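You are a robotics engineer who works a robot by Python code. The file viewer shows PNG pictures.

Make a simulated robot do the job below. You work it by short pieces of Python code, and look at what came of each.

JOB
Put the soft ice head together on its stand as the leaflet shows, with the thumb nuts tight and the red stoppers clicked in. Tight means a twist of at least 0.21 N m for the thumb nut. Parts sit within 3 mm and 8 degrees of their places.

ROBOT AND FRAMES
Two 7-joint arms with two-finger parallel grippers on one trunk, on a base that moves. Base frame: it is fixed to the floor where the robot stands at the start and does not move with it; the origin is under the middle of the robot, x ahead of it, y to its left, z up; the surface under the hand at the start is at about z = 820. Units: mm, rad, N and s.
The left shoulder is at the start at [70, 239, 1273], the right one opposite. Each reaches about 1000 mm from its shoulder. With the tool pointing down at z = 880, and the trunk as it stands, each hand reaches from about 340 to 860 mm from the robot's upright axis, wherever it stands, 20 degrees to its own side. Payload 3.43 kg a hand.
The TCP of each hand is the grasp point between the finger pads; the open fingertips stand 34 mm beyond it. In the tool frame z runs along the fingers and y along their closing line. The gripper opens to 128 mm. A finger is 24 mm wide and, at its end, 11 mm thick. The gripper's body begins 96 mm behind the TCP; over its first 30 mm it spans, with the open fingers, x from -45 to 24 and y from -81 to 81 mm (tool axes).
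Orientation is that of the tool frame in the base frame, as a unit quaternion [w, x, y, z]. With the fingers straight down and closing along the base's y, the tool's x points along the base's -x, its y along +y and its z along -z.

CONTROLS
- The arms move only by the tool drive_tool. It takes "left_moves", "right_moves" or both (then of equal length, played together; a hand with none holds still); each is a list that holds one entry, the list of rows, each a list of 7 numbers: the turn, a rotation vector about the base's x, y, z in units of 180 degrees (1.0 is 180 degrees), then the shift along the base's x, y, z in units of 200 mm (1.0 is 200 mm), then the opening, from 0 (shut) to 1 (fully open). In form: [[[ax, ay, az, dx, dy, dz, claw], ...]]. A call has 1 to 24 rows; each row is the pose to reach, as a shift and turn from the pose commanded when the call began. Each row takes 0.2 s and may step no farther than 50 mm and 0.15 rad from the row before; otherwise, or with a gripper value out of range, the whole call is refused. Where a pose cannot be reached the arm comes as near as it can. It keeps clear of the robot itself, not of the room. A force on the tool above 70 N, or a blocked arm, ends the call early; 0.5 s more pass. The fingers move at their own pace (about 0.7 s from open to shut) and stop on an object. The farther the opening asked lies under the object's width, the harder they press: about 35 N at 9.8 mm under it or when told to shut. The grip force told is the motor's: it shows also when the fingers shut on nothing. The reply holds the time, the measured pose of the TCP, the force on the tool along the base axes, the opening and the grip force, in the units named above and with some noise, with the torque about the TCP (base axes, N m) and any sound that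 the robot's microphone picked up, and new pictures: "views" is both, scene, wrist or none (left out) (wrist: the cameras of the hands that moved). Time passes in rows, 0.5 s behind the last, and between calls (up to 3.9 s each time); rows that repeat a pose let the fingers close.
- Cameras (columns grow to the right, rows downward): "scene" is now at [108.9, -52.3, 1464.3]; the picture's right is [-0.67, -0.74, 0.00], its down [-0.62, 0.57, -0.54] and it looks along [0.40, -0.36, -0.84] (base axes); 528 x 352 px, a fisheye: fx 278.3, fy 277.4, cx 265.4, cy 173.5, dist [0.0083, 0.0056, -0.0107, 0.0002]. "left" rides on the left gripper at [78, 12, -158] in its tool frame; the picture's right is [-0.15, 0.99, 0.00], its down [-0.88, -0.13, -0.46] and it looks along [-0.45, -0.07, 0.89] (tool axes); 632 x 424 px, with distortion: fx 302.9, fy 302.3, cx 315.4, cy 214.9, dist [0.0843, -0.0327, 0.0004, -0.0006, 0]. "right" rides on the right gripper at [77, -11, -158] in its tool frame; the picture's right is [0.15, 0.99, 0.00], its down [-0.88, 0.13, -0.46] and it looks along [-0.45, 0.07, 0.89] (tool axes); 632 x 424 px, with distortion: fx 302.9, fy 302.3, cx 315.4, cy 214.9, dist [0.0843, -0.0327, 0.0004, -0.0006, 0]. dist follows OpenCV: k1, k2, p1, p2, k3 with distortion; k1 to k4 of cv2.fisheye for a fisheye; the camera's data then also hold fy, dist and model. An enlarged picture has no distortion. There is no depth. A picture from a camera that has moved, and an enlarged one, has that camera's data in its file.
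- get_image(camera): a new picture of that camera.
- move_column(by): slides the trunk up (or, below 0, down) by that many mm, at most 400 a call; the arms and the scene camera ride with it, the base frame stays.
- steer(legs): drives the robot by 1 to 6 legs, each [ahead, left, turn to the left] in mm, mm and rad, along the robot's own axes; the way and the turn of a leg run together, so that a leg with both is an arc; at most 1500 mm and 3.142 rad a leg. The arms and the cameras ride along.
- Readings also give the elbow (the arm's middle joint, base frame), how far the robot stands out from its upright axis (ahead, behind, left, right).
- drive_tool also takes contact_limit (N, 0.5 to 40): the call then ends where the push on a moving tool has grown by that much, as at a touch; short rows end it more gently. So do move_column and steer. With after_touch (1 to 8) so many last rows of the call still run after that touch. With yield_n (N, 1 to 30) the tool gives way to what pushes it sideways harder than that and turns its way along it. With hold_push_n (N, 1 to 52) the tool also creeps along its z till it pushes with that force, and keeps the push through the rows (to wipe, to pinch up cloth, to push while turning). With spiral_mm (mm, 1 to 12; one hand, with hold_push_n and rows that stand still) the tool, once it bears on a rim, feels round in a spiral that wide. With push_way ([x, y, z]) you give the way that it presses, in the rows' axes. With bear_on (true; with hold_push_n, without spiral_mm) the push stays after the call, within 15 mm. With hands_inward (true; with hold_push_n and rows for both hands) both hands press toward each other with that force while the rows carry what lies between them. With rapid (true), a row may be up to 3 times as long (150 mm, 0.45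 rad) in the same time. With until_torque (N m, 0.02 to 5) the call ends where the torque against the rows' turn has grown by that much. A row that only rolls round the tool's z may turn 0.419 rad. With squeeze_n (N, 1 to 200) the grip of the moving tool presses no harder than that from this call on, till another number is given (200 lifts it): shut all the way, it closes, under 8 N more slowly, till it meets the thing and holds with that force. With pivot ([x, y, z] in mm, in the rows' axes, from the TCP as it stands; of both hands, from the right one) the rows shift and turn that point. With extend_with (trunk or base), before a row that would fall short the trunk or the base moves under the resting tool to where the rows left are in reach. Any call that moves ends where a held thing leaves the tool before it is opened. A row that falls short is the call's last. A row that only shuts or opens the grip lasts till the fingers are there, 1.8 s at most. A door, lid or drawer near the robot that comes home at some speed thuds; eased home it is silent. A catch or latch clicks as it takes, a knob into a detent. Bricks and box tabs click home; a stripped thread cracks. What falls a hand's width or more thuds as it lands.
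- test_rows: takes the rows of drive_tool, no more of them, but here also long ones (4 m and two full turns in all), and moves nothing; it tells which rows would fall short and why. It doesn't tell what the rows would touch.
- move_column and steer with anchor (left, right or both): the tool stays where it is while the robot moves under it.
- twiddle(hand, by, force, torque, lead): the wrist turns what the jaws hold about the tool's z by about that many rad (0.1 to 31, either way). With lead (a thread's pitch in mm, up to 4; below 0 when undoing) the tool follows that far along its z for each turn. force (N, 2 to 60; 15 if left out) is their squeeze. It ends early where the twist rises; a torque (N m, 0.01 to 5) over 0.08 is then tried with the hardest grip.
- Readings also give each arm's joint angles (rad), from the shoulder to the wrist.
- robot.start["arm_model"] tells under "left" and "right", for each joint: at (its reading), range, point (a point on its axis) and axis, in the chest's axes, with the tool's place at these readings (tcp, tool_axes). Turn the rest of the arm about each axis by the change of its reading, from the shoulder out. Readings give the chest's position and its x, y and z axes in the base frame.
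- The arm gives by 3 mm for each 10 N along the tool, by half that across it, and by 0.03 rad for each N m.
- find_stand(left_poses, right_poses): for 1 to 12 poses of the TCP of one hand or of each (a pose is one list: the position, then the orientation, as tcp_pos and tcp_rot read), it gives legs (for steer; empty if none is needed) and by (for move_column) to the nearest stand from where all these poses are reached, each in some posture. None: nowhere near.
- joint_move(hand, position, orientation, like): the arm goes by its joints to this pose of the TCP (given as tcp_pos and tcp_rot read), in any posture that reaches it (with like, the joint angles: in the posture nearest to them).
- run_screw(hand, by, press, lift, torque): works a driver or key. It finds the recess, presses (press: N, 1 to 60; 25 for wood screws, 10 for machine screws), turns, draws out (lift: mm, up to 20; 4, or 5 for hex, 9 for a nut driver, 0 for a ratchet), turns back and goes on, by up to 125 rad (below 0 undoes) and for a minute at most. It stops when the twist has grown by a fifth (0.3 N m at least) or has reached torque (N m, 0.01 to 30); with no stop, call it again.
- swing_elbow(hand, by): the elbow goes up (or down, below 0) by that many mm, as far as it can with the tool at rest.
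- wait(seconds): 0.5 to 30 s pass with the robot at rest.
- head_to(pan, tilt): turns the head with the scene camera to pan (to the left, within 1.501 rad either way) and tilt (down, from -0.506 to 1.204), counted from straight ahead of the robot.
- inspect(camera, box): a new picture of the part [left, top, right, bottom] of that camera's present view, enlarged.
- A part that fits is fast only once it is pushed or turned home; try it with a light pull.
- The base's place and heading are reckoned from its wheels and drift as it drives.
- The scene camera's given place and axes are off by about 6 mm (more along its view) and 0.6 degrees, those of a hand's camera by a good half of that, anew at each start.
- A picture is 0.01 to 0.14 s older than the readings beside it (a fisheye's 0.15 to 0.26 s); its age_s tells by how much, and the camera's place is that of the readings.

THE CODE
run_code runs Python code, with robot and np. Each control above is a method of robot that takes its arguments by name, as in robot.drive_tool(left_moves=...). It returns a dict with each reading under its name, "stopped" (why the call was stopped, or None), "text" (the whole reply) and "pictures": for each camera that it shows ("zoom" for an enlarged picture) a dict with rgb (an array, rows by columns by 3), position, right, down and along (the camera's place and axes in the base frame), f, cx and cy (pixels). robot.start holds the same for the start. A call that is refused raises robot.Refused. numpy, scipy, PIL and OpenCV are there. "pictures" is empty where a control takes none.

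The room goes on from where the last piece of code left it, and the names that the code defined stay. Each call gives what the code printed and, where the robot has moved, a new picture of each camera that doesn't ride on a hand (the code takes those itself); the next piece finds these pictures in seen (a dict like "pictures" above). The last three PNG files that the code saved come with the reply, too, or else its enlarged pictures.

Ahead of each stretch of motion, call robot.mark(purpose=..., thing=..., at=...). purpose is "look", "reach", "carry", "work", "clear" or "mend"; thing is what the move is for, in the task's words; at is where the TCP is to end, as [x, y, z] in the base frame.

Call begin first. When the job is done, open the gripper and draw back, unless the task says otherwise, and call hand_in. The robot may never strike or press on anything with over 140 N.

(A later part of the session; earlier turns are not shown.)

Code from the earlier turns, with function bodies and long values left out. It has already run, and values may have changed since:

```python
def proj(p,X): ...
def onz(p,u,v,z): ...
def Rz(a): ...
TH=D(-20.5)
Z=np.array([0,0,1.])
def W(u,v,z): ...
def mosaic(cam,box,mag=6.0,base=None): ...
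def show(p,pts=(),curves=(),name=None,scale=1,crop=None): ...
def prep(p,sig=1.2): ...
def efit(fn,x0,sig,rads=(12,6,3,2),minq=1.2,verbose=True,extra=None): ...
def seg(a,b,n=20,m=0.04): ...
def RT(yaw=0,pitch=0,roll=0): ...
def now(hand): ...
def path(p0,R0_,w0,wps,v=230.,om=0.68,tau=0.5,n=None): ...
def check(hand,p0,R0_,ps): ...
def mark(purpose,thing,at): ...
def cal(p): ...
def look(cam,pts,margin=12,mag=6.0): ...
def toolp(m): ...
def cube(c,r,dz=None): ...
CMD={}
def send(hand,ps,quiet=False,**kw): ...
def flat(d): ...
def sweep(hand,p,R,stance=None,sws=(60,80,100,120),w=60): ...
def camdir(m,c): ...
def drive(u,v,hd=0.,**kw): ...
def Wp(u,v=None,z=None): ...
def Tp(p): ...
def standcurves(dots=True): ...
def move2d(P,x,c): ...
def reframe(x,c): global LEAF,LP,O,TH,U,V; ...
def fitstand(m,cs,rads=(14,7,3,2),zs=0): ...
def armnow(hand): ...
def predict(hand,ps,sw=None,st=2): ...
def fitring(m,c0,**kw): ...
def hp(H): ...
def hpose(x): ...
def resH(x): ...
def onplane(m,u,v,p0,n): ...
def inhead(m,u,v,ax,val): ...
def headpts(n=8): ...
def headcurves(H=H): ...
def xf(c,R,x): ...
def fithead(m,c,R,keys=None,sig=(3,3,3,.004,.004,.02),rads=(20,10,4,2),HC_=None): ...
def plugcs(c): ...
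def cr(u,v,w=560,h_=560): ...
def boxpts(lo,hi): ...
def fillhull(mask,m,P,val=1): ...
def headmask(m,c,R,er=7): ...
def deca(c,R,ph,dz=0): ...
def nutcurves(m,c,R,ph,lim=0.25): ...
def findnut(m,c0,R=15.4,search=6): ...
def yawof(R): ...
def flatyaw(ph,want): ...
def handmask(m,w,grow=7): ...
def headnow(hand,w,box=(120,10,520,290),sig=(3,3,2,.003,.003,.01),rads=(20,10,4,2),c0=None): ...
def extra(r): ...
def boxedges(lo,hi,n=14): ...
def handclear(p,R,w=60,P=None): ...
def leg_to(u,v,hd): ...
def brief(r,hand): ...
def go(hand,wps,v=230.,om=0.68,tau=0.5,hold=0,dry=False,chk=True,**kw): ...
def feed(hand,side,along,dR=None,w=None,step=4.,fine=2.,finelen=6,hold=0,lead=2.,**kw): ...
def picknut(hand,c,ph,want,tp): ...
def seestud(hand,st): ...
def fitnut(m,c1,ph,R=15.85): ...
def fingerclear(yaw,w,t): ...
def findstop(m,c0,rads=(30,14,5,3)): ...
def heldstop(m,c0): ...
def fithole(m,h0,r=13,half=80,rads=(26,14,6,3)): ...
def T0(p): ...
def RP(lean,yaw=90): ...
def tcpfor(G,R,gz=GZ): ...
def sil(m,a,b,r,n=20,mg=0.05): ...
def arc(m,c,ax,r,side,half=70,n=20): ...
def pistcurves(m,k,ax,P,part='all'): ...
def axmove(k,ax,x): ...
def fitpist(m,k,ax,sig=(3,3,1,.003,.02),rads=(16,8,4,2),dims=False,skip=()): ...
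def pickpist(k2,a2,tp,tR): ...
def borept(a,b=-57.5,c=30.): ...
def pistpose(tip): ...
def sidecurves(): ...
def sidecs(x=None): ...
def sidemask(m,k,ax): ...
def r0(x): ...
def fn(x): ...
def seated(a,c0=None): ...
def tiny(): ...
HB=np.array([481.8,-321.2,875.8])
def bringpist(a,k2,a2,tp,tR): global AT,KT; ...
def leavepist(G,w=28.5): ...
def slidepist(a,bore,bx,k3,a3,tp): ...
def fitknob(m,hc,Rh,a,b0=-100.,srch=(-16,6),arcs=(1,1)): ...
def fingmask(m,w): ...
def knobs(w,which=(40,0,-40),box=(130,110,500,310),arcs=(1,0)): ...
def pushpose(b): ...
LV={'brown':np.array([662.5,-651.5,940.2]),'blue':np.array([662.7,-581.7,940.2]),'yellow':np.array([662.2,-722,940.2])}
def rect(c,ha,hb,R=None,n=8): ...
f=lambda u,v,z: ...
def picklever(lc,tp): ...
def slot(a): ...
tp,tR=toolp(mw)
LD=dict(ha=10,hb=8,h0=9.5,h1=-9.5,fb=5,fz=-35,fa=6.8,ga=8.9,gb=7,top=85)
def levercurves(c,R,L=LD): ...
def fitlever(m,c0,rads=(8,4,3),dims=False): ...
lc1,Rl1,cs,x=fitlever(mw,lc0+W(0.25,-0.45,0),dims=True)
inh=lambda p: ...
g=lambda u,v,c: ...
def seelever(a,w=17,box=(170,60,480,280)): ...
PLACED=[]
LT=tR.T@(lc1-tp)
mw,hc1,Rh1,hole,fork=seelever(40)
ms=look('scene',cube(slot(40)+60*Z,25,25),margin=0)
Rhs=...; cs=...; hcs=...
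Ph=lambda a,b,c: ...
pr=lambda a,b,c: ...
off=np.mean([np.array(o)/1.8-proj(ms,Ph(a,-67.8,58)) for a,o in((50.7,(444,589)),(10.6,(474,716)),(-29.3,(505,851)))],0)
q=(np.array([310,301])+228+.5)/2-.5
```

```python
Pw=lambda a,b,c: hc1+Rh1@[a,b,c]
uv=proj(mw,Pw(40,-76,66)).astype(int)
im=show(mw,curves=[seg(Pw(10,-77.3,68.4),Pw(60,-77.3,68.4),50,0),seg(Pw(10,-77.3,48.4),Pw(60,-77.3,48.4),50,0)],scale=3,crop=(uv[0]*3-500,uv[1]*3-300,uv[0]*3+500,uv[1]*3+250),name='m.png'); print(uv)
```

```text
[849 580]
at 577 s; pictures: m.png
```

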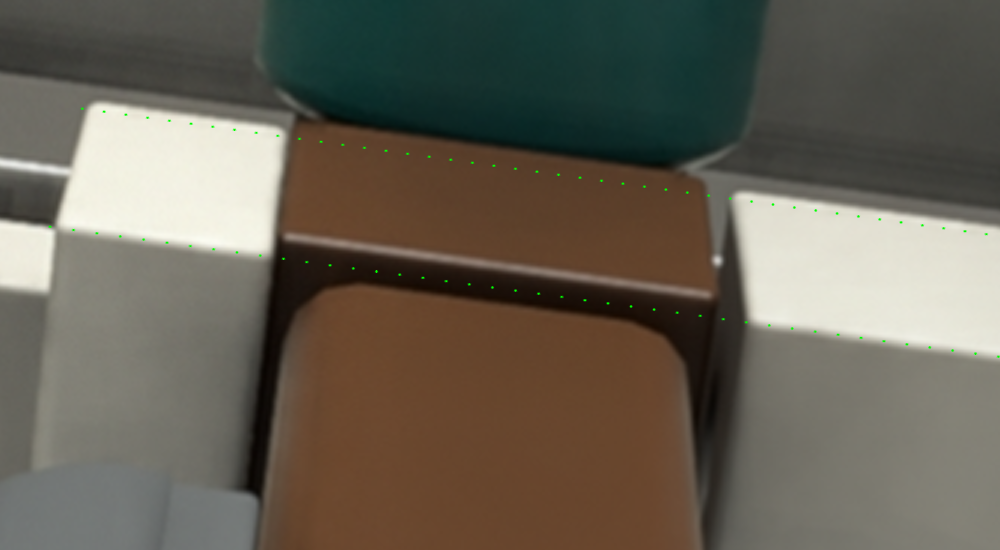

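```python
r=feed('right',W(-0.3,1.2,0),[0,0,-0.6],lead=0.6,hold=1)
mw,hc1,Rh1,hole,fork=seelever(40)
p0,R0_=CMD['right']; mark('clear','brown lever',p0+[0,0,50])
send('right',[(p0,R0_,27)]*2,quiet=True)
PLACED=[40]
for k in LV: LV[k]=LV[k]+[-0.5,2,3.5]
lv=Wp(LV['blue']); mark('reach','blue lever',lv+[0,0,3])
r=go('right',[(p0+[0,0,52],RT(90),27,130),(p0+W(50,-70,52),RT(90),30),(lv+[0,0,75],RT(90),34),(lv+[0,0,43],RT(90),34,110)])
def findlever(lv):
    m3=look('right',cube(lv,18,3)+cube(lv-100*Z,18,3),margin=10); tp,tR=toolp(m3); prep(m3)
    def fn(x):
        c,R=xf(lv-85*Z,Rz(TH),[x[0],x[1],0,x[2],x[3],x[4]]); cs=levercurves(c,R); P=lambda a,b,z: c+R@[a,b,z]
        return [(m3,k) for k in [cs[i] for i in(0,1,2,5,8)]+[seg(P(s_*8.9,-5.4,20),P(s_*8.9,-5.4,80),24) for s_ in(-1,1)]]
    x=efit(fn,np.zeros(5),[3,3,.01,.01,.005],rads=(24,12,5,3),minq=0.8); print(x*[1,1,1e3,1e3,1e3],efit.per)
    c,R=xf(lv-85*Z,Rz(TH),[x[0],x[1],0,x[2],x[3],x[4]]); show(m3,curves=[k[1] for k in fn(x)],name='m.png',scale=0.7); return c+R@[0,0,70],tp
lc,tp=findlever(lv)
ms=look('scene',cube(slot(40)+85*Z,25,60),margin=0)
show(ms,curves=[k for k in rect(Ph(40,-67.8,143),8.9,7)],name='s.png',scale=1.5);
```

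```text
right t=577.4 tcp [ 521.1 -388.6 1018.5] F [ 0.1 -1.9  1.2] M [-0.08  0.02  0.  ] w 16.8 g 34.5
   at [ 521.5 -388.4 1019.2]
edges 108 of 392 median px 0.11
head [ 480.99 -321.96  876.41] yaw 0.20 tilt mrad [-0.55 -0.59] sd [0.03 0.13 0.08 1.48 0.47 0.46]
edges 51 of 86 median px 0.16
[-0.11 -0.02 -3.58  3.12  2.67  0.    0.    0.  ] [(12, 14), (0, 12), (5, 8), (0, 4), (9, 12), (7, 8), (0, 4), (8, 12), (10, 12)]
hole [ 40.38 -67.    53.93] fork [ 40.25 -67.15  18.93]
right t=581.2 tcp [ 661.  -580.8  986.8] F [ 0.1  0.6 -0.3] M [ 0.03  0.01 -0.02] w 33.7 g 0.0
   at [ 660.4 -579.6  987.5] off [-1.8  0.1  0.8] rot mrad [-2.2  4.1  2.7] q [ 1.1   0.74 -1.43  1.45  1.25 -1.36 -0.86]
edges 59 of 102 median px 0.28
[-0.86  0.99 10.64  4.96  2.16] [(13, 14), (0, 12), (7, 8), (5, 8), (11, 12), (18, 24), (5, 24)]
at 581 s; pictures: scene, m.png, s.png
```

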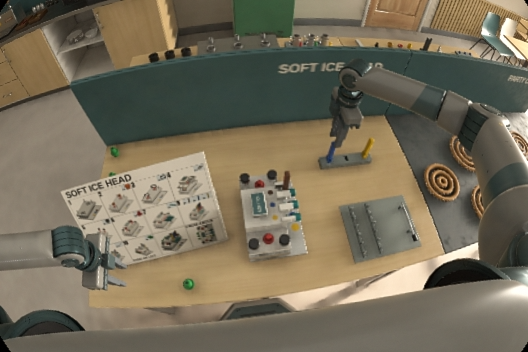

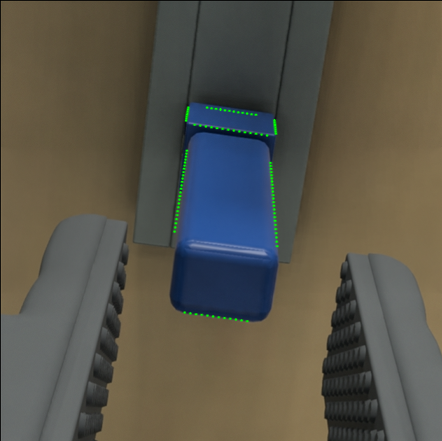

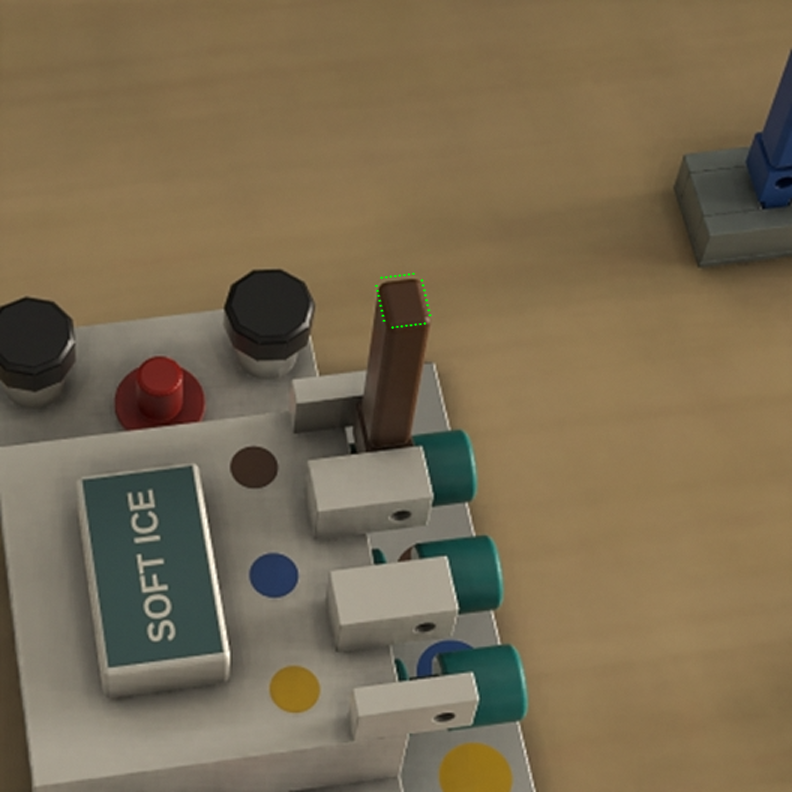

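```python
print(lc,tp, Tp(lc), Tp(tp), now('right')[0], PLACED, LT, LV)
import inspect as _i
tiny()
```

```text
[ 420.2 -774.2  928.7] [ 418.98 -773.92  987.47] [ 661.69 -579.46  928.7 ] [ 660.44 -579.62  987.47] [ 418.98 -773.92  987.47] [40] [ 0.24 -0.34 88.86] {'brown': array([ 662. , -649.5,  943.7]), 'blue': array([ 662.2, -579.7,  943.7]), 'yellow': array([ 661.7, -720. ,  943.7])}
at 581 s; pictures: none.png
```

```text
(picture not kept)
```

```python
mark('reach','blue lever',[lc[0],lc[1],943])
r=picklever(lc,tp)
print(r['text'][:600])
tiny()
```

```text
right t=583.1 tcp [ 662.6 -580.4  943.7] F [-1.3  0.7  0.1] M [-0.04  0.16 -0.01] w 17.1 g 35.2
time_s: 583.1
left_tcp_pos: [338.2, -16.4, 938.8]
left_tcp_rot: [0.001, 0.822, 0.569, 0.001]
left_ft_force: [0.7, 0.3, 0.3]
left_mean force: [-0.03, -0.1, 0.13]
left_ft_torque: [0.01, -0.07, -0.03]
left_gripper_width: 39.5
left_grasp_force: 0.1
left_joint angles: [0.923, 1.255, -1.857, 2.306, 0.735, -1.105, -0.276]
left_elbow: [337.9, 276.5, 1348.7]
right_tcp_pos: [420.7, -775.4, 943.7]
right_tcp_rot: [-0.004, -0.57, 0.822, 0.0]
right_ft_force: [-1.0, 1.1, 0.1]
right_mean force: [-0.71, 0.18, 0.23]
right_ft_torque: [0.02, 0.16, -0.01]
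right_gripper_width: 17.1
right_grasp_force: 35.2
right_joi
at 583 s; pictures: scene, none.png
```

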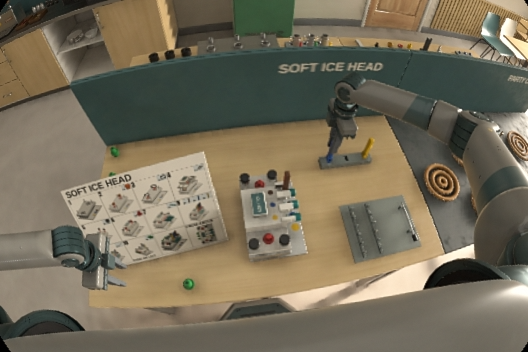

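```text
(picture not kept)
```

```python
s=slot(0); p0=CMD['right'][0]
mark('carry','blue lever',[s[0],s[1],1018.6])
wps=[(p0+45*Z,RT(90),4,120),(Wp(590,-560,1075),RT(90),4),(np.r_[(s+W(3,-50,0))[:2],1090],RT(90),4),(np.r_[s[:2],1080],RT(90),4,120)]
r=go('right',wps)
out=seelever(0)
```

```text
right t=586.2 tcp [ 482.8 -388.1 1081.7] F [ 0.4  0.6 -0.5] M [0.   0.02 0.  ] w 17.1 g 35.0
   at [ 482.9 -388.3 1079.6] off [ 0.8  0.7 -0.4] rot mrad [-0.6 -0.3  0.7] q [ 1.13  0.61 -1.45  2.15  1.2  -1.65 -0.08]
edges 73 of 392 median px 0.10
head [ 480.83 -321.13  875.  ] yaw 0.28 tilt mrad [ 0.13 -0.21] sd [0.04 0.14 0.11 1.71 0.76 0.74]
edges 36 of 86 median px 0.37
[-0.35  0.59 -2.29 11.19 -0.2   0.    0.    0.  ] [(0, 14), (6, 12), (0, 8), (0, 4), (9, 12), (5, 8), (1, 4), (4, 12), (11, 12)]
hole [  1.74 -66.83 115.8 ] fork [  1.36 -66.91  80.81]
at 586 s; pictures: scene, m.png
```

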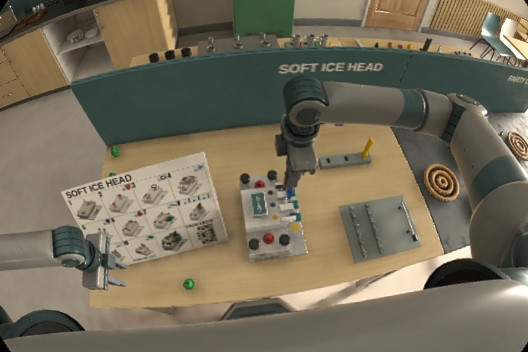

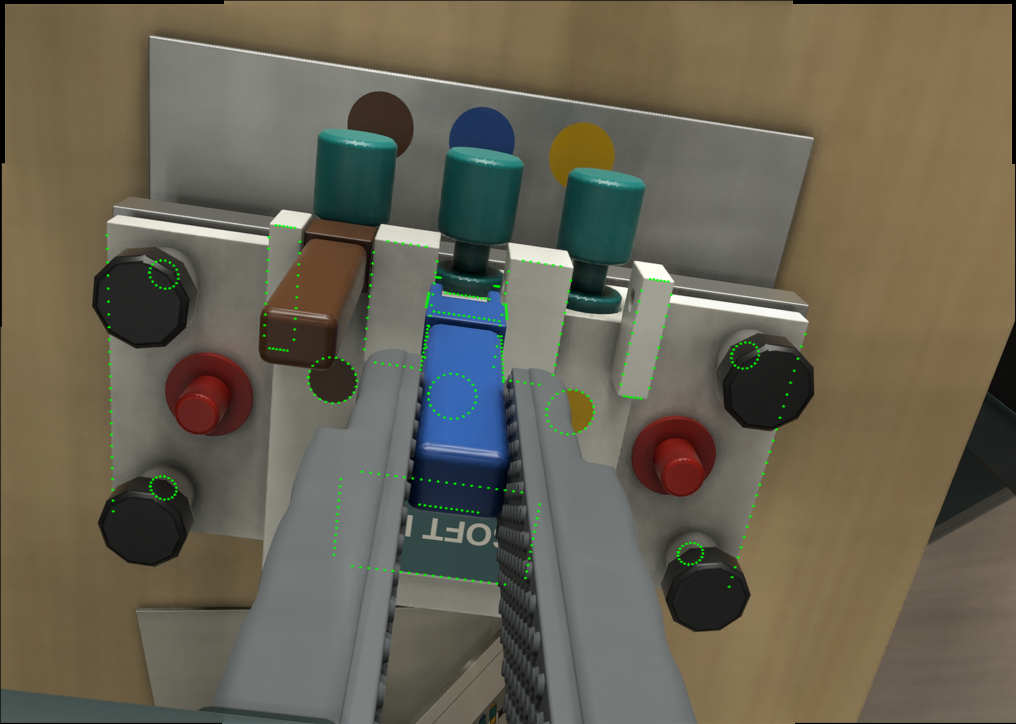

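```python
mw,hc1,Rh1,hole,fork=out
tp,tR=toolp(mw)
lc1,Rl1,cs2,x=fitlever(mw,tp+tR@LT,rads=(12,6,3))
show(mw,curves=cs2,name='m.png',scale=2,crop=(700,380,1020,1000))
```

```text
edges 36 of 86 median px 0.37
[-0.35  0.59 -2.29 11.19 -0.2   0.    0.    0.  ] [(0, 14), (6, 12), (0, 8), (0, 4), (9, 12), (5, 8), (1, 4), (4, 12), (11, 12)]
at 586 s; pictures: m.png
```

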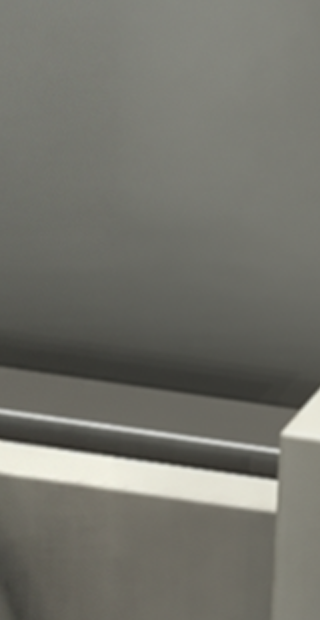

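```python
print(LD)
show(mw,curves=cs2,name='m.png',scale=1.8,crop=(1250,760,1800,1750))
```

```text
{'ha': 10, 'hb': 8, 'h0': 9.5, 'h1': -9.0, 'fb': 5, 'fz': -35, 'fa': 6.8, 'ga': 8.9, 'gb': 7, 'top': 85}
at 586 s; pictures: m.png
```

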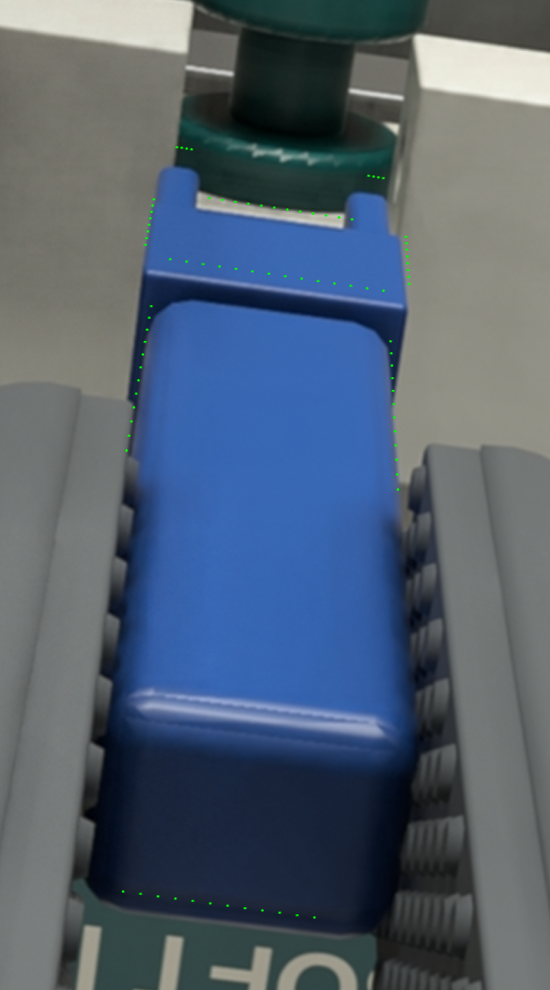

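```python
best=None
for db in (1,2,3):
    lc1,Rl1,cs2,x=fitlever(mw,tp+tR@LT+W(0,db,0),rads=(12,6,3))
    n=sum(a for a,b in efit.per)
    print(db,n,'hole',Rh1.T@(lc1-hc1),'fork',Rh1.T@(lc1+Rl1@[0,0,-35]-hc1),'tool',tR.T@(lc1-tp))
    if best is None or n>best[0]: best=(n,lc1,Rl1,cs2)
show(mw,curves=best[3],name='m.png',scale=1.8,crop=(1250,760,1800,1750))
```

```text
edges 53 of 86 median px 0.24
[-0.33  1.    3.55  4.28  3.95  0.    0.    0.  ] [(10, 14), (0, 12), (7, 8), (3, 4), (9, 12), (6, 8), (2, 4), (5, 12), (11, 12)]
1 53 hole [  1.77 -65.42 115.8 ] fork [  1.62 -65.3   80.8 ] tool [-1.76 -0.01 88.85]
edges 55 of 86 median px 0.23
[-0.34  0.01  3.7   4.17  3.94  0.    0.    0.  ] [(11, 14), (0, 12), (6, 8), (3, 4), (10, 12), (7, 8), (3, 4), (5, 12), (10, 12)]
2 55 hole [  1.76 -65.41 115.8 ] fork [  1.62 -65.29  80.8 ] tool [-1.77 -0.   88.85]
edges 53 of 86 median px 0.23
[-0.34 -1.    3.58  4.39  4.01  0.    0.    0.  ] [(10, 14), (0, 12), (5, 8), (4, 4), (9, 12), (6, 8), (2, 4), (6, 12), (11, 12)]
3 53 hole [  1.77 -65.42 115.8 ] fork [  1.62 -65.3   80.8 ] tool [-1.76 -0.01 88.85]
at 586 s; pictures: m.png
```

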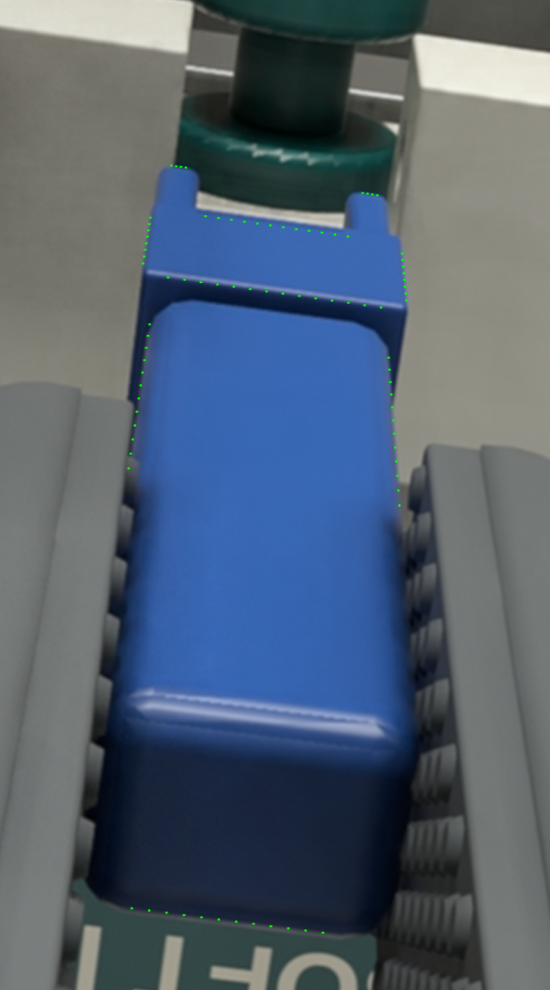

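```python
LT=tR.T@(best[1]-tp); print(LT)
r=feed('right',W(-1.8,-2.4,0),-12*Z,step=6,fine=3,finelen=3,lead=3)
out=seelever(0)
show(out[0],curves=[],name='z.png',scale=1.0,crop=(600,250,1100,800))
```

```text
[-1.77 -0.   88.85]
right t=587.5 tcp [ 481.8 -393.2 1069.1] F [ 0.2  0.2 -1. ] M [-0.   -0.02  0.04] w 17.1 g 35.4
   at [ 481.6 -391.5 1067.5]
edges 69 of 392 median px 0.10
head [ 481.37 -321.67  875.02] yaw 0.36 tilt mrad [-1.34 -1.04] sd [0.03 0.12 0.1  1.45 0.69 0.63]
edges 49 of 86 median px 0.20
[0.04 0.02 3.1  2.77 3.79 0.   0.   0.  ] [(12, 14), (0, 12), (5, 8), (3, 4), (8, 12), (4, 8), (3, 4), (5, 12), (9, 12)]
hole [  0.11 -68.09 103.65] fork [ -0.03 -68.02  68.65]
at 587 s; pictures: scene, m.png, z.png
```

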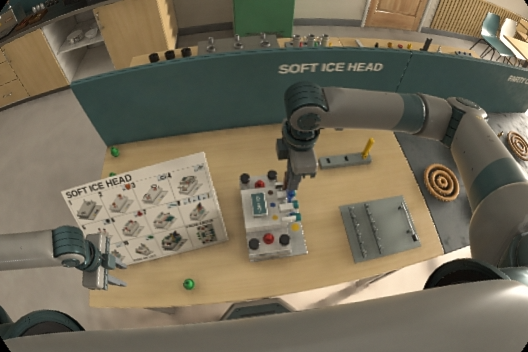

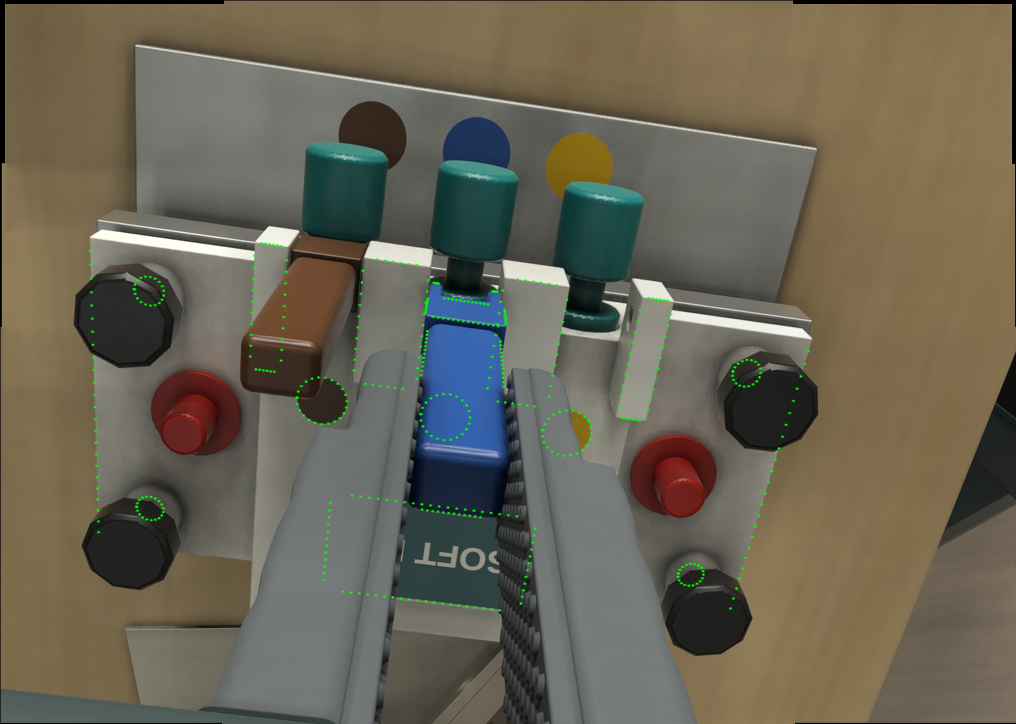

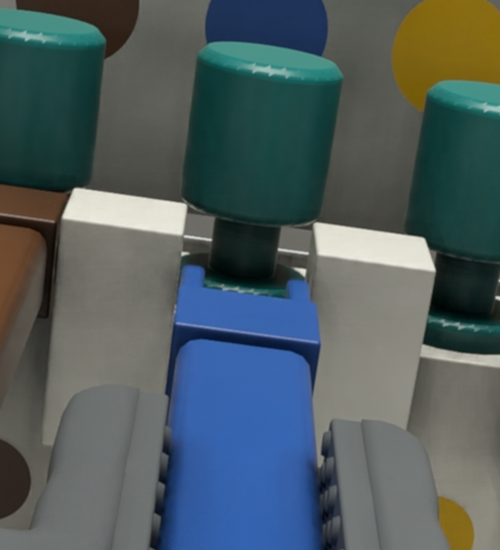

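```python
r=feed('right',W(0,0.8,0),-52*Z,step=5,fine=2,finelen=8,lead=3,contact_limit=3.5)
print(r['stopped']); extra(r)
out=seelever(0)
show(out[0],curves=[],name='z.png',scale=1.0,crop=(300,100,1400,900))
```

```text
right t=590.9 tcp [ 481.7 -390.5 1018.7] F [ 0.   0.2 -0.5] M [-0.03 -0.01  0.  ] w 17.1 g 35.2
  NOTE: stopped in row 14 (right hand): the force on the tool changed by as much as was asked; the commanded pose now lies on the row's line, as far along as  {}
   at [ 480.6 -389.5 1018.9]
stopped in row 14 (right hand): the force on the tool changed by as much as was asked; the commanded pose now lies on the row's line, as far along as the tool got
["right joints allow a turn about the tool's z of: [3.316, -3.316]", "stopped in row 14 (right hand): the force on the tool changed by as much as was asked; the commanded pose now lies on the row's line, as far along as the tool got"]
edges 52 of 392 median px 0.21
head [ 480.66 -321.32  876.15] yaw 0.29 tilt mrad [-0.23  1.12] sd [0.04 0.12 0.1  1.26 0.77 0.7 ]
edges 45 of 86 median px 0.27
[ 0.06 -0.    3.97  4.72  3.22  0.    0.    0.  ] [(11, 14), (0, 12), (2, 8), (0, 4), (11, 12), (6, 8), (0, 4), (6, 12), (9, 12)]
hole [ -0.38 -66.51  53.82] fork [ -0.56 -66.33  18.82]
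at 591 s; pictures: scene, m.png, z.png
```

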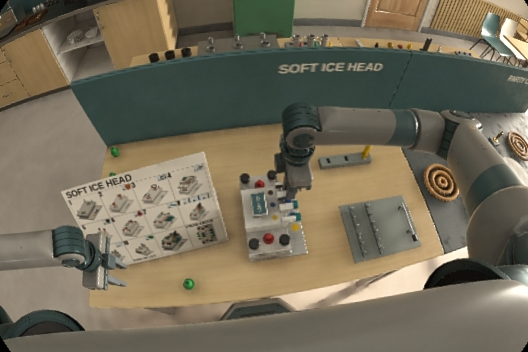

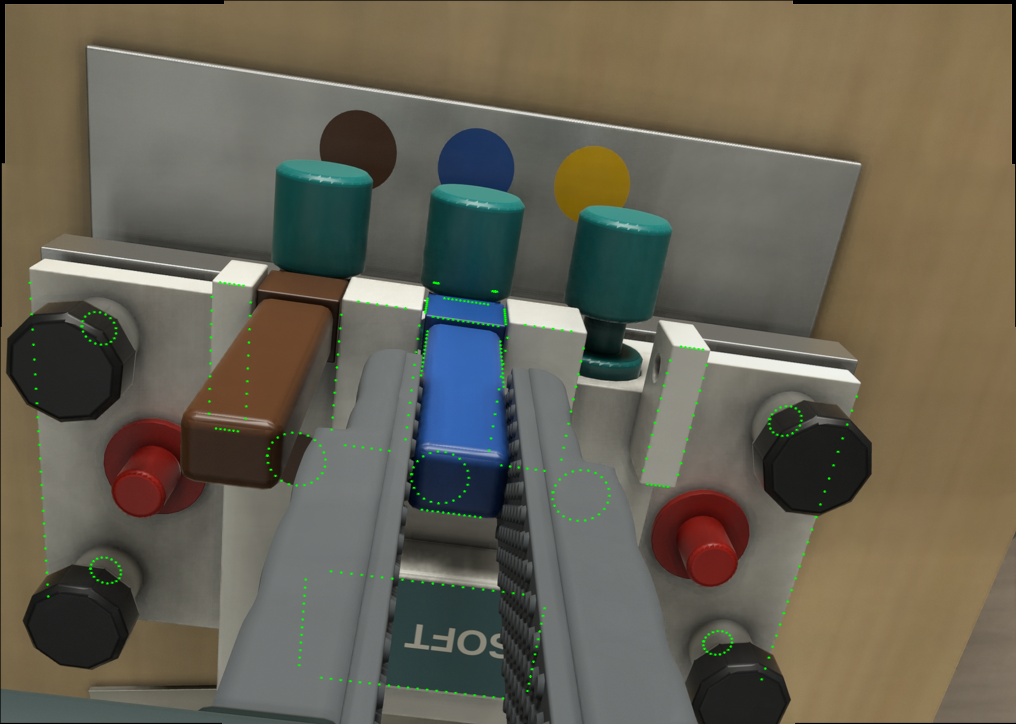

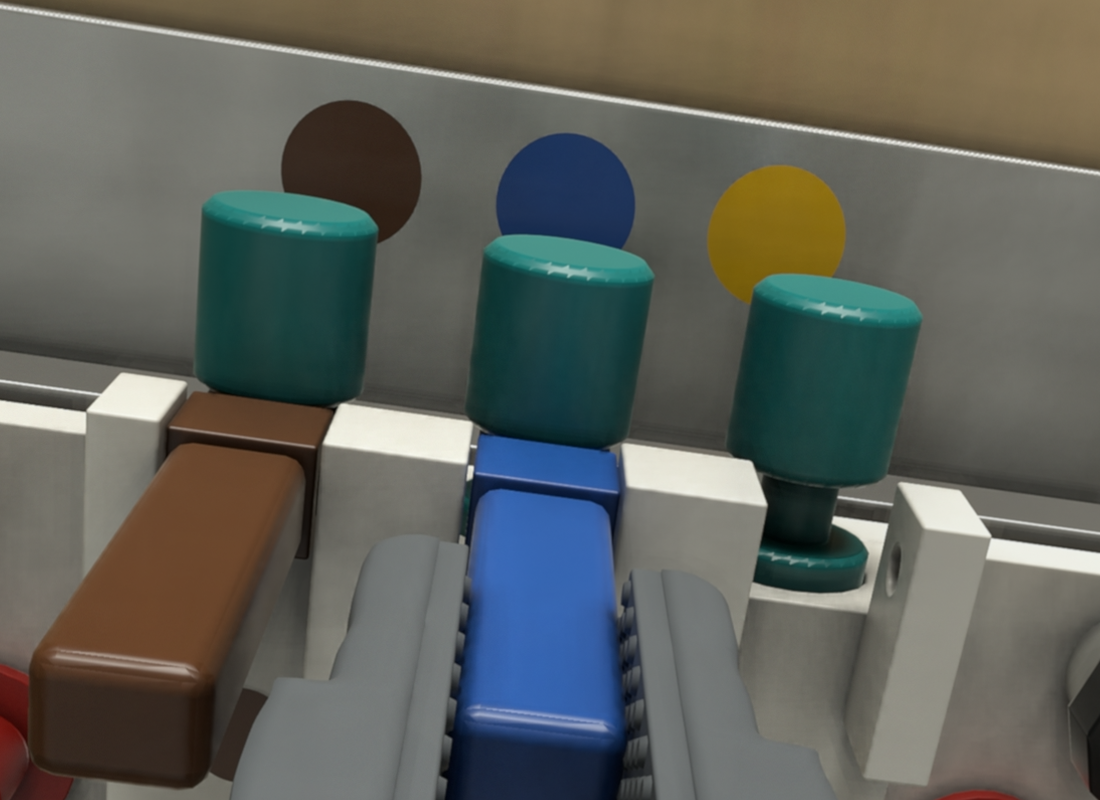

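```python
mw,hc1,Rh1,hole,fork=out
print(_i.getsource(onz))
def hp(px,c): 
    X=onz(mw,np.array(px,float)+[300,100],hc1[2]+c); return (Rh1.T@(X-hc1)).round(2)
for nm,px,c in [('lug top edge far',(88,413),68.6),('lug2',(323,447),68.6),('lug2r',(470,464),68.6),('lug3',(621,485),68.6),('lug3r',(764,505),68.6),('brown top',(170,428),67.5),('brown top r',(319,447),67.5),('blue top',(477,472),67.5),('blue top r',(619,494),67.5),('brown bot',(190,393),49),('brown bot r',(335,408),49),('blue bot',(481,435),49),('blue bot r',(616,451),49),('lug bot',(338,405),48.3),('lug bot',(473,423),48.3),('lug bot',(622,445),48.3)]:
    print(nm,hp(px,c))
tiny()
```

```text
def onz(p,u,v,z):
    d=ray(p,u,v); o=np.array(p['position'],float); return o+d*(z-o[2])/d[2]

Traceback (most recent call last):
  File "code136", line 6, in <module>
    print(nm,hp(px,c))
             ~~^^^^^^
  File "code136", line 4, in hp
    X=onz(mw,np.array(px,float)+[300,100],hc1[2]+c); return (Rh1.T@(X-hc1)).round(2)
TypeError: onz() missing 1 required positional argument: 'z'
at 591 s; pictures: none, as the robot has not moved
```

```python
def hp(px,c): 
    q=np.array(px,float)+[300,100]; X=onz(mw,q[0],q[1],hc1[2]+c); return (Rh1.T@(X-hc1)).round(2)
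for nm,px,c in [('lug top edge far',(88,413),68.6),('lug2',(323,447),68.6),('lug2r',(470,464),68.6),('lug3',(621,485),68.6),('lug3r',(764,505),68.6),('brown top',(170,428),67.5),('brown top r',(319,447),67.5),('blue top',(477,472),67.5),('blue top r',(619,494),67.5),('brown bot',(190,393),49),('brown bot r',(335,408),49),('blue bot',(481,435),49),('blue bot r',(616,451),49),('lug bot',(338,405),48.3),('lug bot',(473,423),48.3),('lug bot',(622,445),48.3)]:
    print(nm,hp(px,c))
tiny()
```

```text
lug top edge far [ 59.43 -77.08  68.5 ]
lug2 [ 29.18 -76.91  68.51]
lug2r [ 10.05 -77.37  68.51]
lug3 [ -9.88 -77.38  68.52]
lug3r [-28.97 -77.37  68.52]
brown top [ 49.11 -76.29  67.4 ]
brown top r [ 29.8  -76.52  67.41]
blue top [  9.02 -76.12  67.41]
blue top r [ -9.89 -75.82  67.42]
brown bot [ 49.81 -76.18  48.9 ]
brown bot r [ 29.74 -76.94  48.91]
blue bot [  9.16 -76.03  48.91]
blue bot r [ -9.95 -76.45  48.92]
lug bot [ 29.42 -77.23  48.21]
lug bot [ 10.47 -77.37  48.21]
lug bot [-10.7  -77.23  48.22]
at 591 s; pictures: none.png
```

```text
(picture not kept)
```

```python
p0,R0_=CMD['right']
mark('clear','blue lever',p0+52*Z)
send('right',[(p0,R0_,27)]*2,quiet=True)
PLACED.append(0)
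lv=Wp(LV['yellow'])
hov=lv+W(-0.5,0,43.8)
send('right',path(p0,R0_,27,[(p0+30*Z,R0_,27,110)],tau=0.3),quiet=True) if False else None
ps=path(p0,R0_,27,[(p0+56*Z,R0_,27,110),(Wp(560,-520,1078),RT(90),34),(hov+30*Z,RT(90),34),(hov,RT(90),34,120)],230.,0.68,0.5)
print(check('right',p0,R0_,ps)); print(np.array([Tp(p[0]) for p in ps]).round(0))
tiny()
```

```text
every row is in reach
[[ 481. -390. 1024.]
 [ 481. -390. 1036.]
 [ 482. -391. 1055.]
 [ 490. -405. 1069.]
 [ 507. -433. 1076.]
 [ 530. -471. 1077.]
 [ 553. -509. 1075.]
 [ 574. -548. 1069.]
 [ 594. -587. 1058.]
 [ 613. -625. 1046.]
 [ 633. -664. 1034.]
 [ 649. -696. 1021.]
 [ 659. -715. 1005.]
 [ 661. -720.  993.]
 [ 661. -720.  988.]]
at 592 s; pictures: scene, none.png
```

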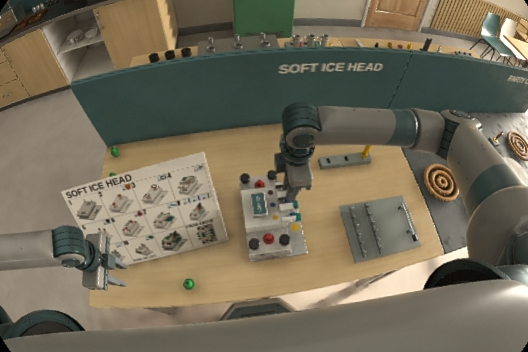

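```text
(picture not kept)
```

```python
mark('reach','yellow lever',[lv[0],lv[1],943])
r=go('right',[(p0+54*Z,R0_,27,110),(p0+60*Z+W(0,-45,0),RT(90),28,180),(hov+40*Z,RT(90),34),(hov,RT(90),34,120)])
lc,tp=findlever(lv); print(Tp(lc),Tp(tp))
```

```text
right t=595.5 tcp [ 661.1 -722.4  986.7] F [-0.2  0.8  0.8] M [ 0.01  0.   -0.01] w 33.9 g 0.1
   at [ 661.7 -721.3  987. ] off [ 0.5 -1.3 -0.5] rot mrad [-4.3 -1.7  2.9] q [ 1.08  0.9  -1.38  1.3   1.32 -1.29 -1.17]
edges 49 of 102 median px 0.32
[ 1.55  1.43 12.5   0.83  1.35] [(12, 14), (0, 12), (7, 8), (6, 8), (6, 12), (2, 24), (16, 24)]
[ 663.31 -719.44  928.69] [ 661.71 -721.3   987.05]
at 596 s; pictures: scene, m.png
```

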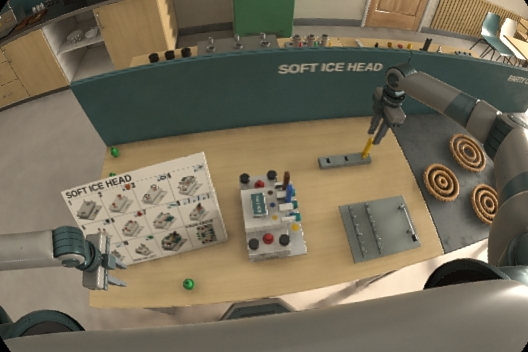

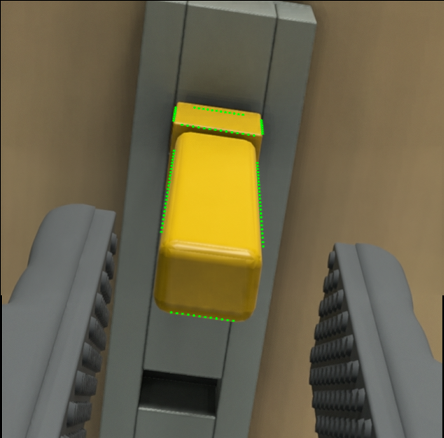

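```python
r=picklever(lc,tp)
if 15.5<r['right_gripper_width']<19:
    s=slot(-40); p0=CMD['right'][0]
    mark('carry','yellow lever',[s[0],s[1],1018.6])
    wps=[(p0+50*Z,RT(90),4,120),(Wp(570,-620,1072),RT(90),4),(np.r_[(s+W(2,-55,0))[:2],1088],RT(90),4),(np.r_[(s+W(-0.5,-1.5,0))[:2],1078],RT(90),4,120)]
    r=go('right',wps)
    out=seelever(-40)
    mw,hc1,Rh1,hole,fork=out; tp,tR=toolp(mw)
    best=None
    for db in (-2,-1,0,1,2):
        lc1,Rl1,cs2,x=fitlever(mw,tp+tR@LT+W(0,db,0),rads=(12,6,3))
        n=sum(a for a,b in efit.per)
        print(db,n,'hole',Rh1.T@(lc1-hc1),'fork',Rh1.T@(lc1+Rl1@[0,0,-35]-hc1),'tool',tR.T@(lc1-tp))
        if best is None or n>best[0]: best=(n,lc1,Rl1,cs2)
    show(mw,curves=best[3],name='z.png',scale=1.8,crop=(1250,760,1800,1750))
```

```text
right t=597.7 tcp [ 663.5 -719.6  944.1] F [-0.7 -0.2  0.6] M [-0.03 -0.01  0.01] w 17.0 g 35.1
right t=601.2 tcp [ 442.2 -391.9 1077. ] F [-0.  -0.9 -0.4] M [-0.01 -0.01  0.03] w 17.0 g 35.0
   at [ 441.4 -391.7 1077. ] off [-0.3 -1.  -1. ] rot mrad [1.3 4.9 1. ] q [ 1.1   0.63 -1.46  2.26  1.17 -1.67  0.02]
edges 80 of 392 median px 0.14
head [ 480.57 -322.02  875.5 ] yaw 0.23 tilt mrad [1.85 0.82] sd [0.06 0.13 0.16 1.48 1.08 0.59]
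edges 62 of 86 median px 0.17
[-0.    0.16  3.75  8.26  0.5   0.    0.    0.  ] [(11, 14), (0, 12), (7, 8), (3, 4), (8, 12), (8, 8), (4, 4), (11, 12), (10, 12)]
hole [-40.11 -67.53 112.47] fork [-40.34 -67.37  77.47]
edges 25 of 86 median px 0.31
[-0.05 -0.12 -5.19  8.57 -0.91  0.    0.    0.  ] [(0, 14), (2, 12), (0, 8), (2, 4), (1, 12), (7, 8), (0, 4), (8, 12), (5, 12)]
-2 25 hole [-40.17 -69.82 112.47] fork [-40.41 -69.97  77.47] tool [ 0.35  0.05 88.85]
edges 59 of 86 median px 0.16
[0.   1.16 3.75 8.13 0.6  0.   0.   0.  ] [(11, 14), (0, 12), (5, 8), (3, 4), (8, 12), (8, 8), (4, 4), (11, 12), (9, 12)]
-1 59 hole [-40.11 -67.54 112.47] fork [-40.33 -67.38  77.47] tool [-1.92 -0.01 88.85]
edges 62 of 86 median px 0.17
[-0.    0.16  3.75  8.26  0.5   0.    0.    0.  ] [(11, 14), (0, 12), (7, 8), (3, 4), (8, 12), (8, 8), (4, 4), (11, 12), (10, 12)]
0 62 hole [-40.11 -67.53 112.47] fork [-40.34 -67.37  77.47] tool [-1.93 -0.   88.85]
edges 63 of 86 median px 0.17
[ 0.   -0.84  3.77  8.24  0.71  0.    0.    0.  ] [(13, 14), (0, 12), (6, 8), (4, 4), (8, 12), (7, 8), (4, 4), (10, 12), (11, 12)]
1 63 hole [-40.11 -67.54 112.47] fork [-40.33 -67.38  77.47] tool [-1.93 -0.01 88.85]
edges 27 of 86 median px 0.43
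[ -0.19  -0.83 -23.64   3.46   1.01   0.     0.     0.  ] [(8, 14), (0, 12), (4, 8), (4, 4), (5, 12), (1, 8), (4, 4), (1, 12), (0, 12)]
2 27 hole [-40.3  -66.53 112.47] fork [-40.36 -67.33  77.48] tool [-2.93  0.19 88.86]
at 601 s; pictures: scene, m.png, z.png
```

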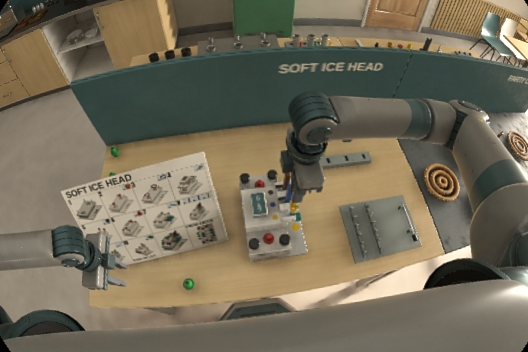

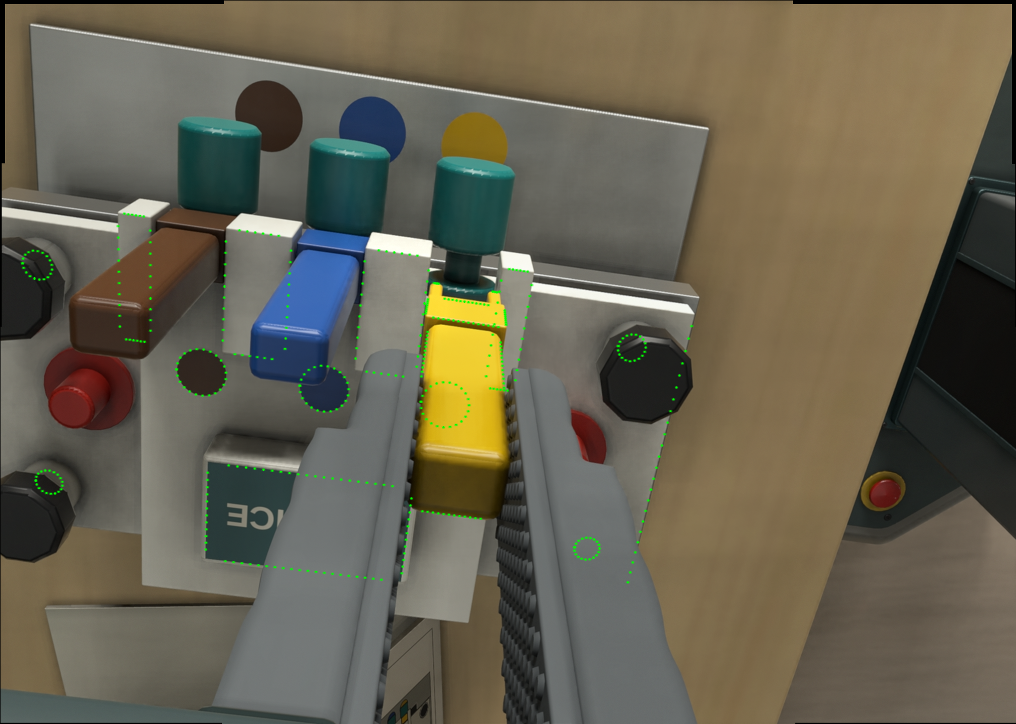

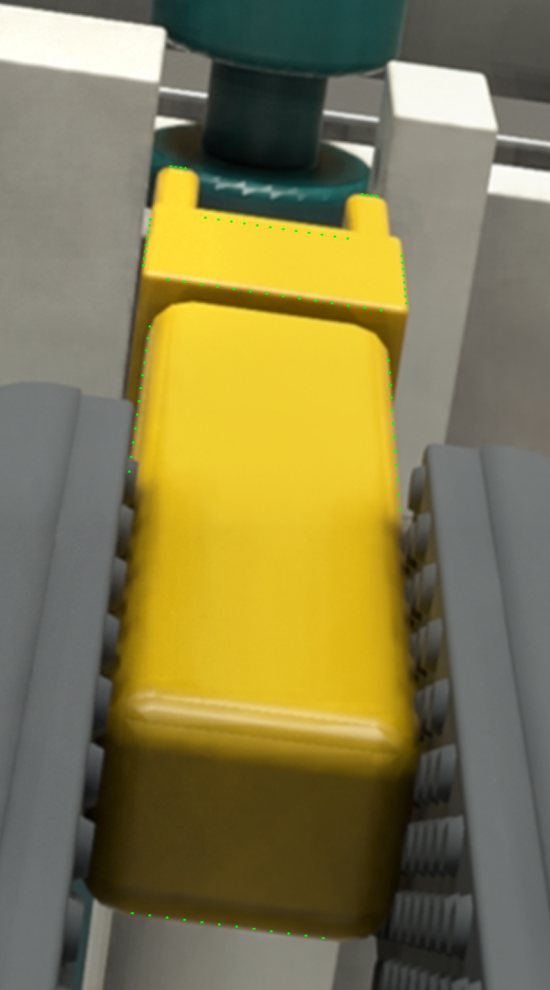

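```python
r=feed('right',W(0.4,0,0),-61.5*Z,step=5,fine=2,finelen=8,lead=3,contact_limit=3.5)
print(r['stopped'])
out=seelever(-40)
show(out[0],curves=[],name='z.png',scale=1.0,crop=(0,150,1200,950))
```

```text
right t=602.7 tcp [ 443.9 -392.6 1066.2] F [-0.  -0.2 -0.2] M [0.03 0.1  0.01] w 17.0 g 34.8
  NOTE: stopped in row 5 (right hand): the force on the tool changed by as much as was asked; the commanded pose now lies on the row's line, as far along as t {}
   at [ 443.1 -390.8 1065.4]
stopped in row 5 (right hand): the force on the tool changed by as much as was asked; the commanded pose now lies on the row's line, as far along as the tool got
edges 62 of 392 median px 0.14
head [ 481.11 -320.86  876.04] yaw 0.27 tilt mrad [0.78 0.28] sd [0.05 0.14 0.18 1.59 1.06 0.62]
edges 53 of 86 median px 0.19
[ 0.06  0.11  2.47  4.98 -0.77  0.    0.    0.  ] [(9, 14), (0, 12), (5, 8), (1, 4), (9, 12), (8, 8), (2, 4), (9, 12), (10, 12)]
hole [-38.5  -67.88 100.43] fork [-38.65 -67.78  65.43]
at 603 s; pictures: scene, m.png, z.png
```

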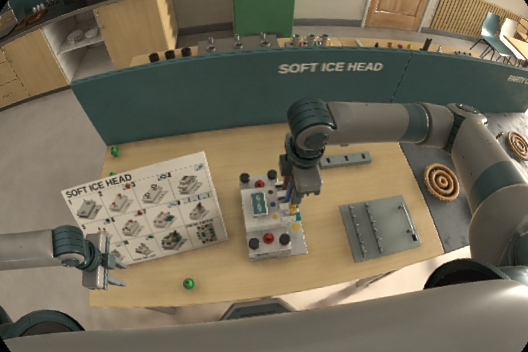

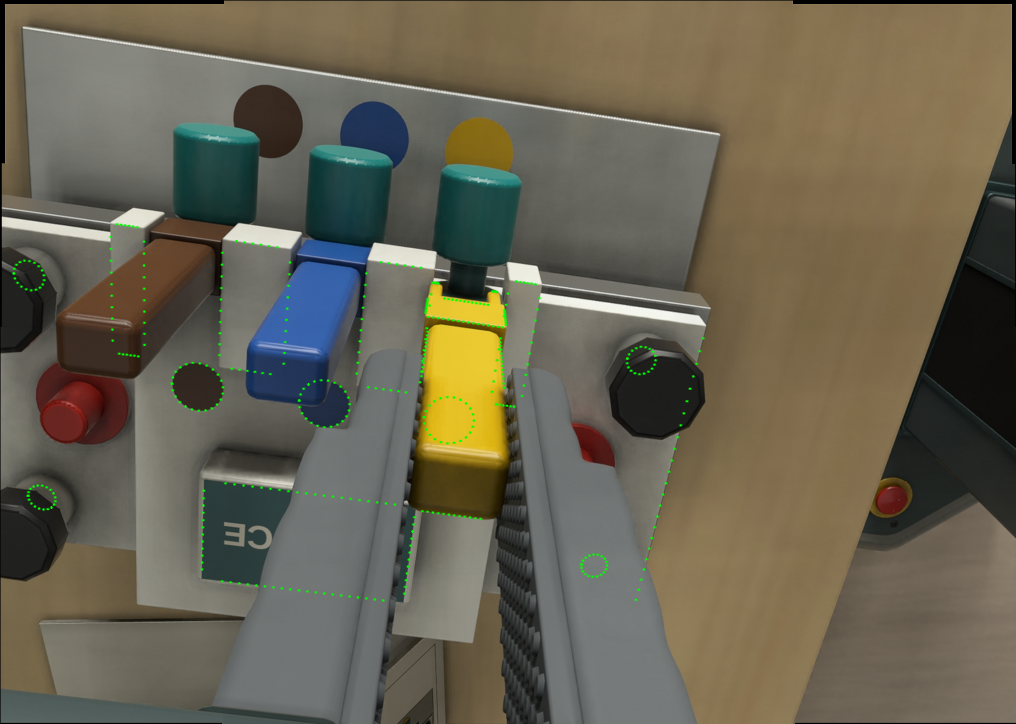

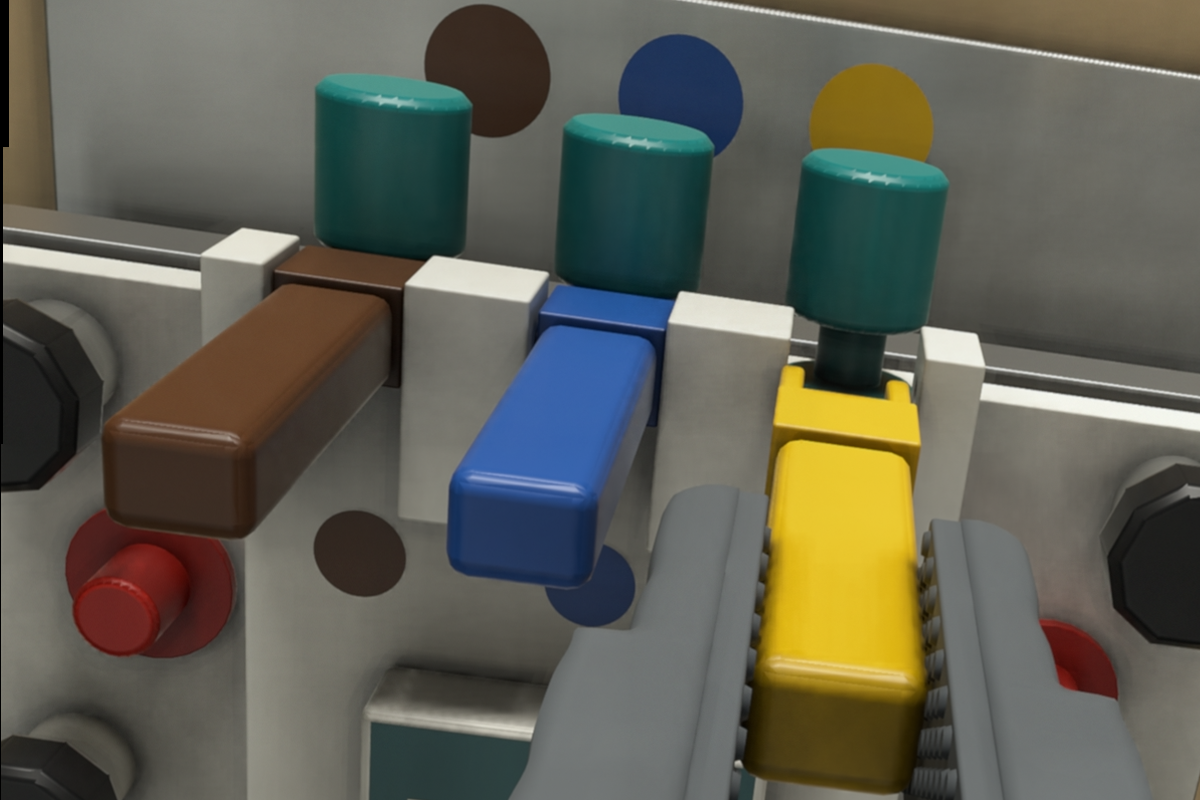

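```python
p0,R0_=CMD['right']
q=p0+W(-1.9,0.2,0.5)
ps=[(q,R0_,4),(q,R0_,4)]+[(q-d*Z,R0_,4) for d in [2,5,9,14,19,24,29,34,39,42,44,46,48,50.5]]
r=send('right',ps,contact_limit=3.5)
print(r['stopped'],Tp(now('right')[0]))
out=seelever(-40)
show(out[0],curves=[],name='z.png',scale=1.0,crop=(0,150,1200,950))
```

```text
right t=606.6 tcp [ 442.1 -391.  1017.4] F [-0.1 -0.  -1.2] M [ 0.03 -0.02  0.03] w 17.0 g 35.1
  NOTE: stopped in row 16 (right hand): the force on the tool changed by as much as was asked; the commanded pose now lies on the row's line, as far along as  {}
stopped in row 16 (right hand): the force on the tool changed by as much as was asked; the commanded pose now lies on the row's line, as far along as the tool got [ 441.87 -390.63 1019.26]
edges 54 of 392 median px 0.21
head [ 482.06 -321.76  876.68] yaw 0.27 tilt mrad [0.83 1.23] sd [0.05 0.15 0.16 1.4  1.16 0.67]
edges 43 of 86 median px 0.13
[0.06 0.14 2.35 2.63 1.56 0.   0.   0.  ] [(12, 14), (0, 12), (0, 8), (0, 4), (10, 12), (6, 8), (0, 4), (7, 12), (8, 12)]
hole [-40.5  -66.88  53.6 ] fork [-40.56 -66.76  18.6 ]
at 607 s; pictures: scene, m.png, z.png
```

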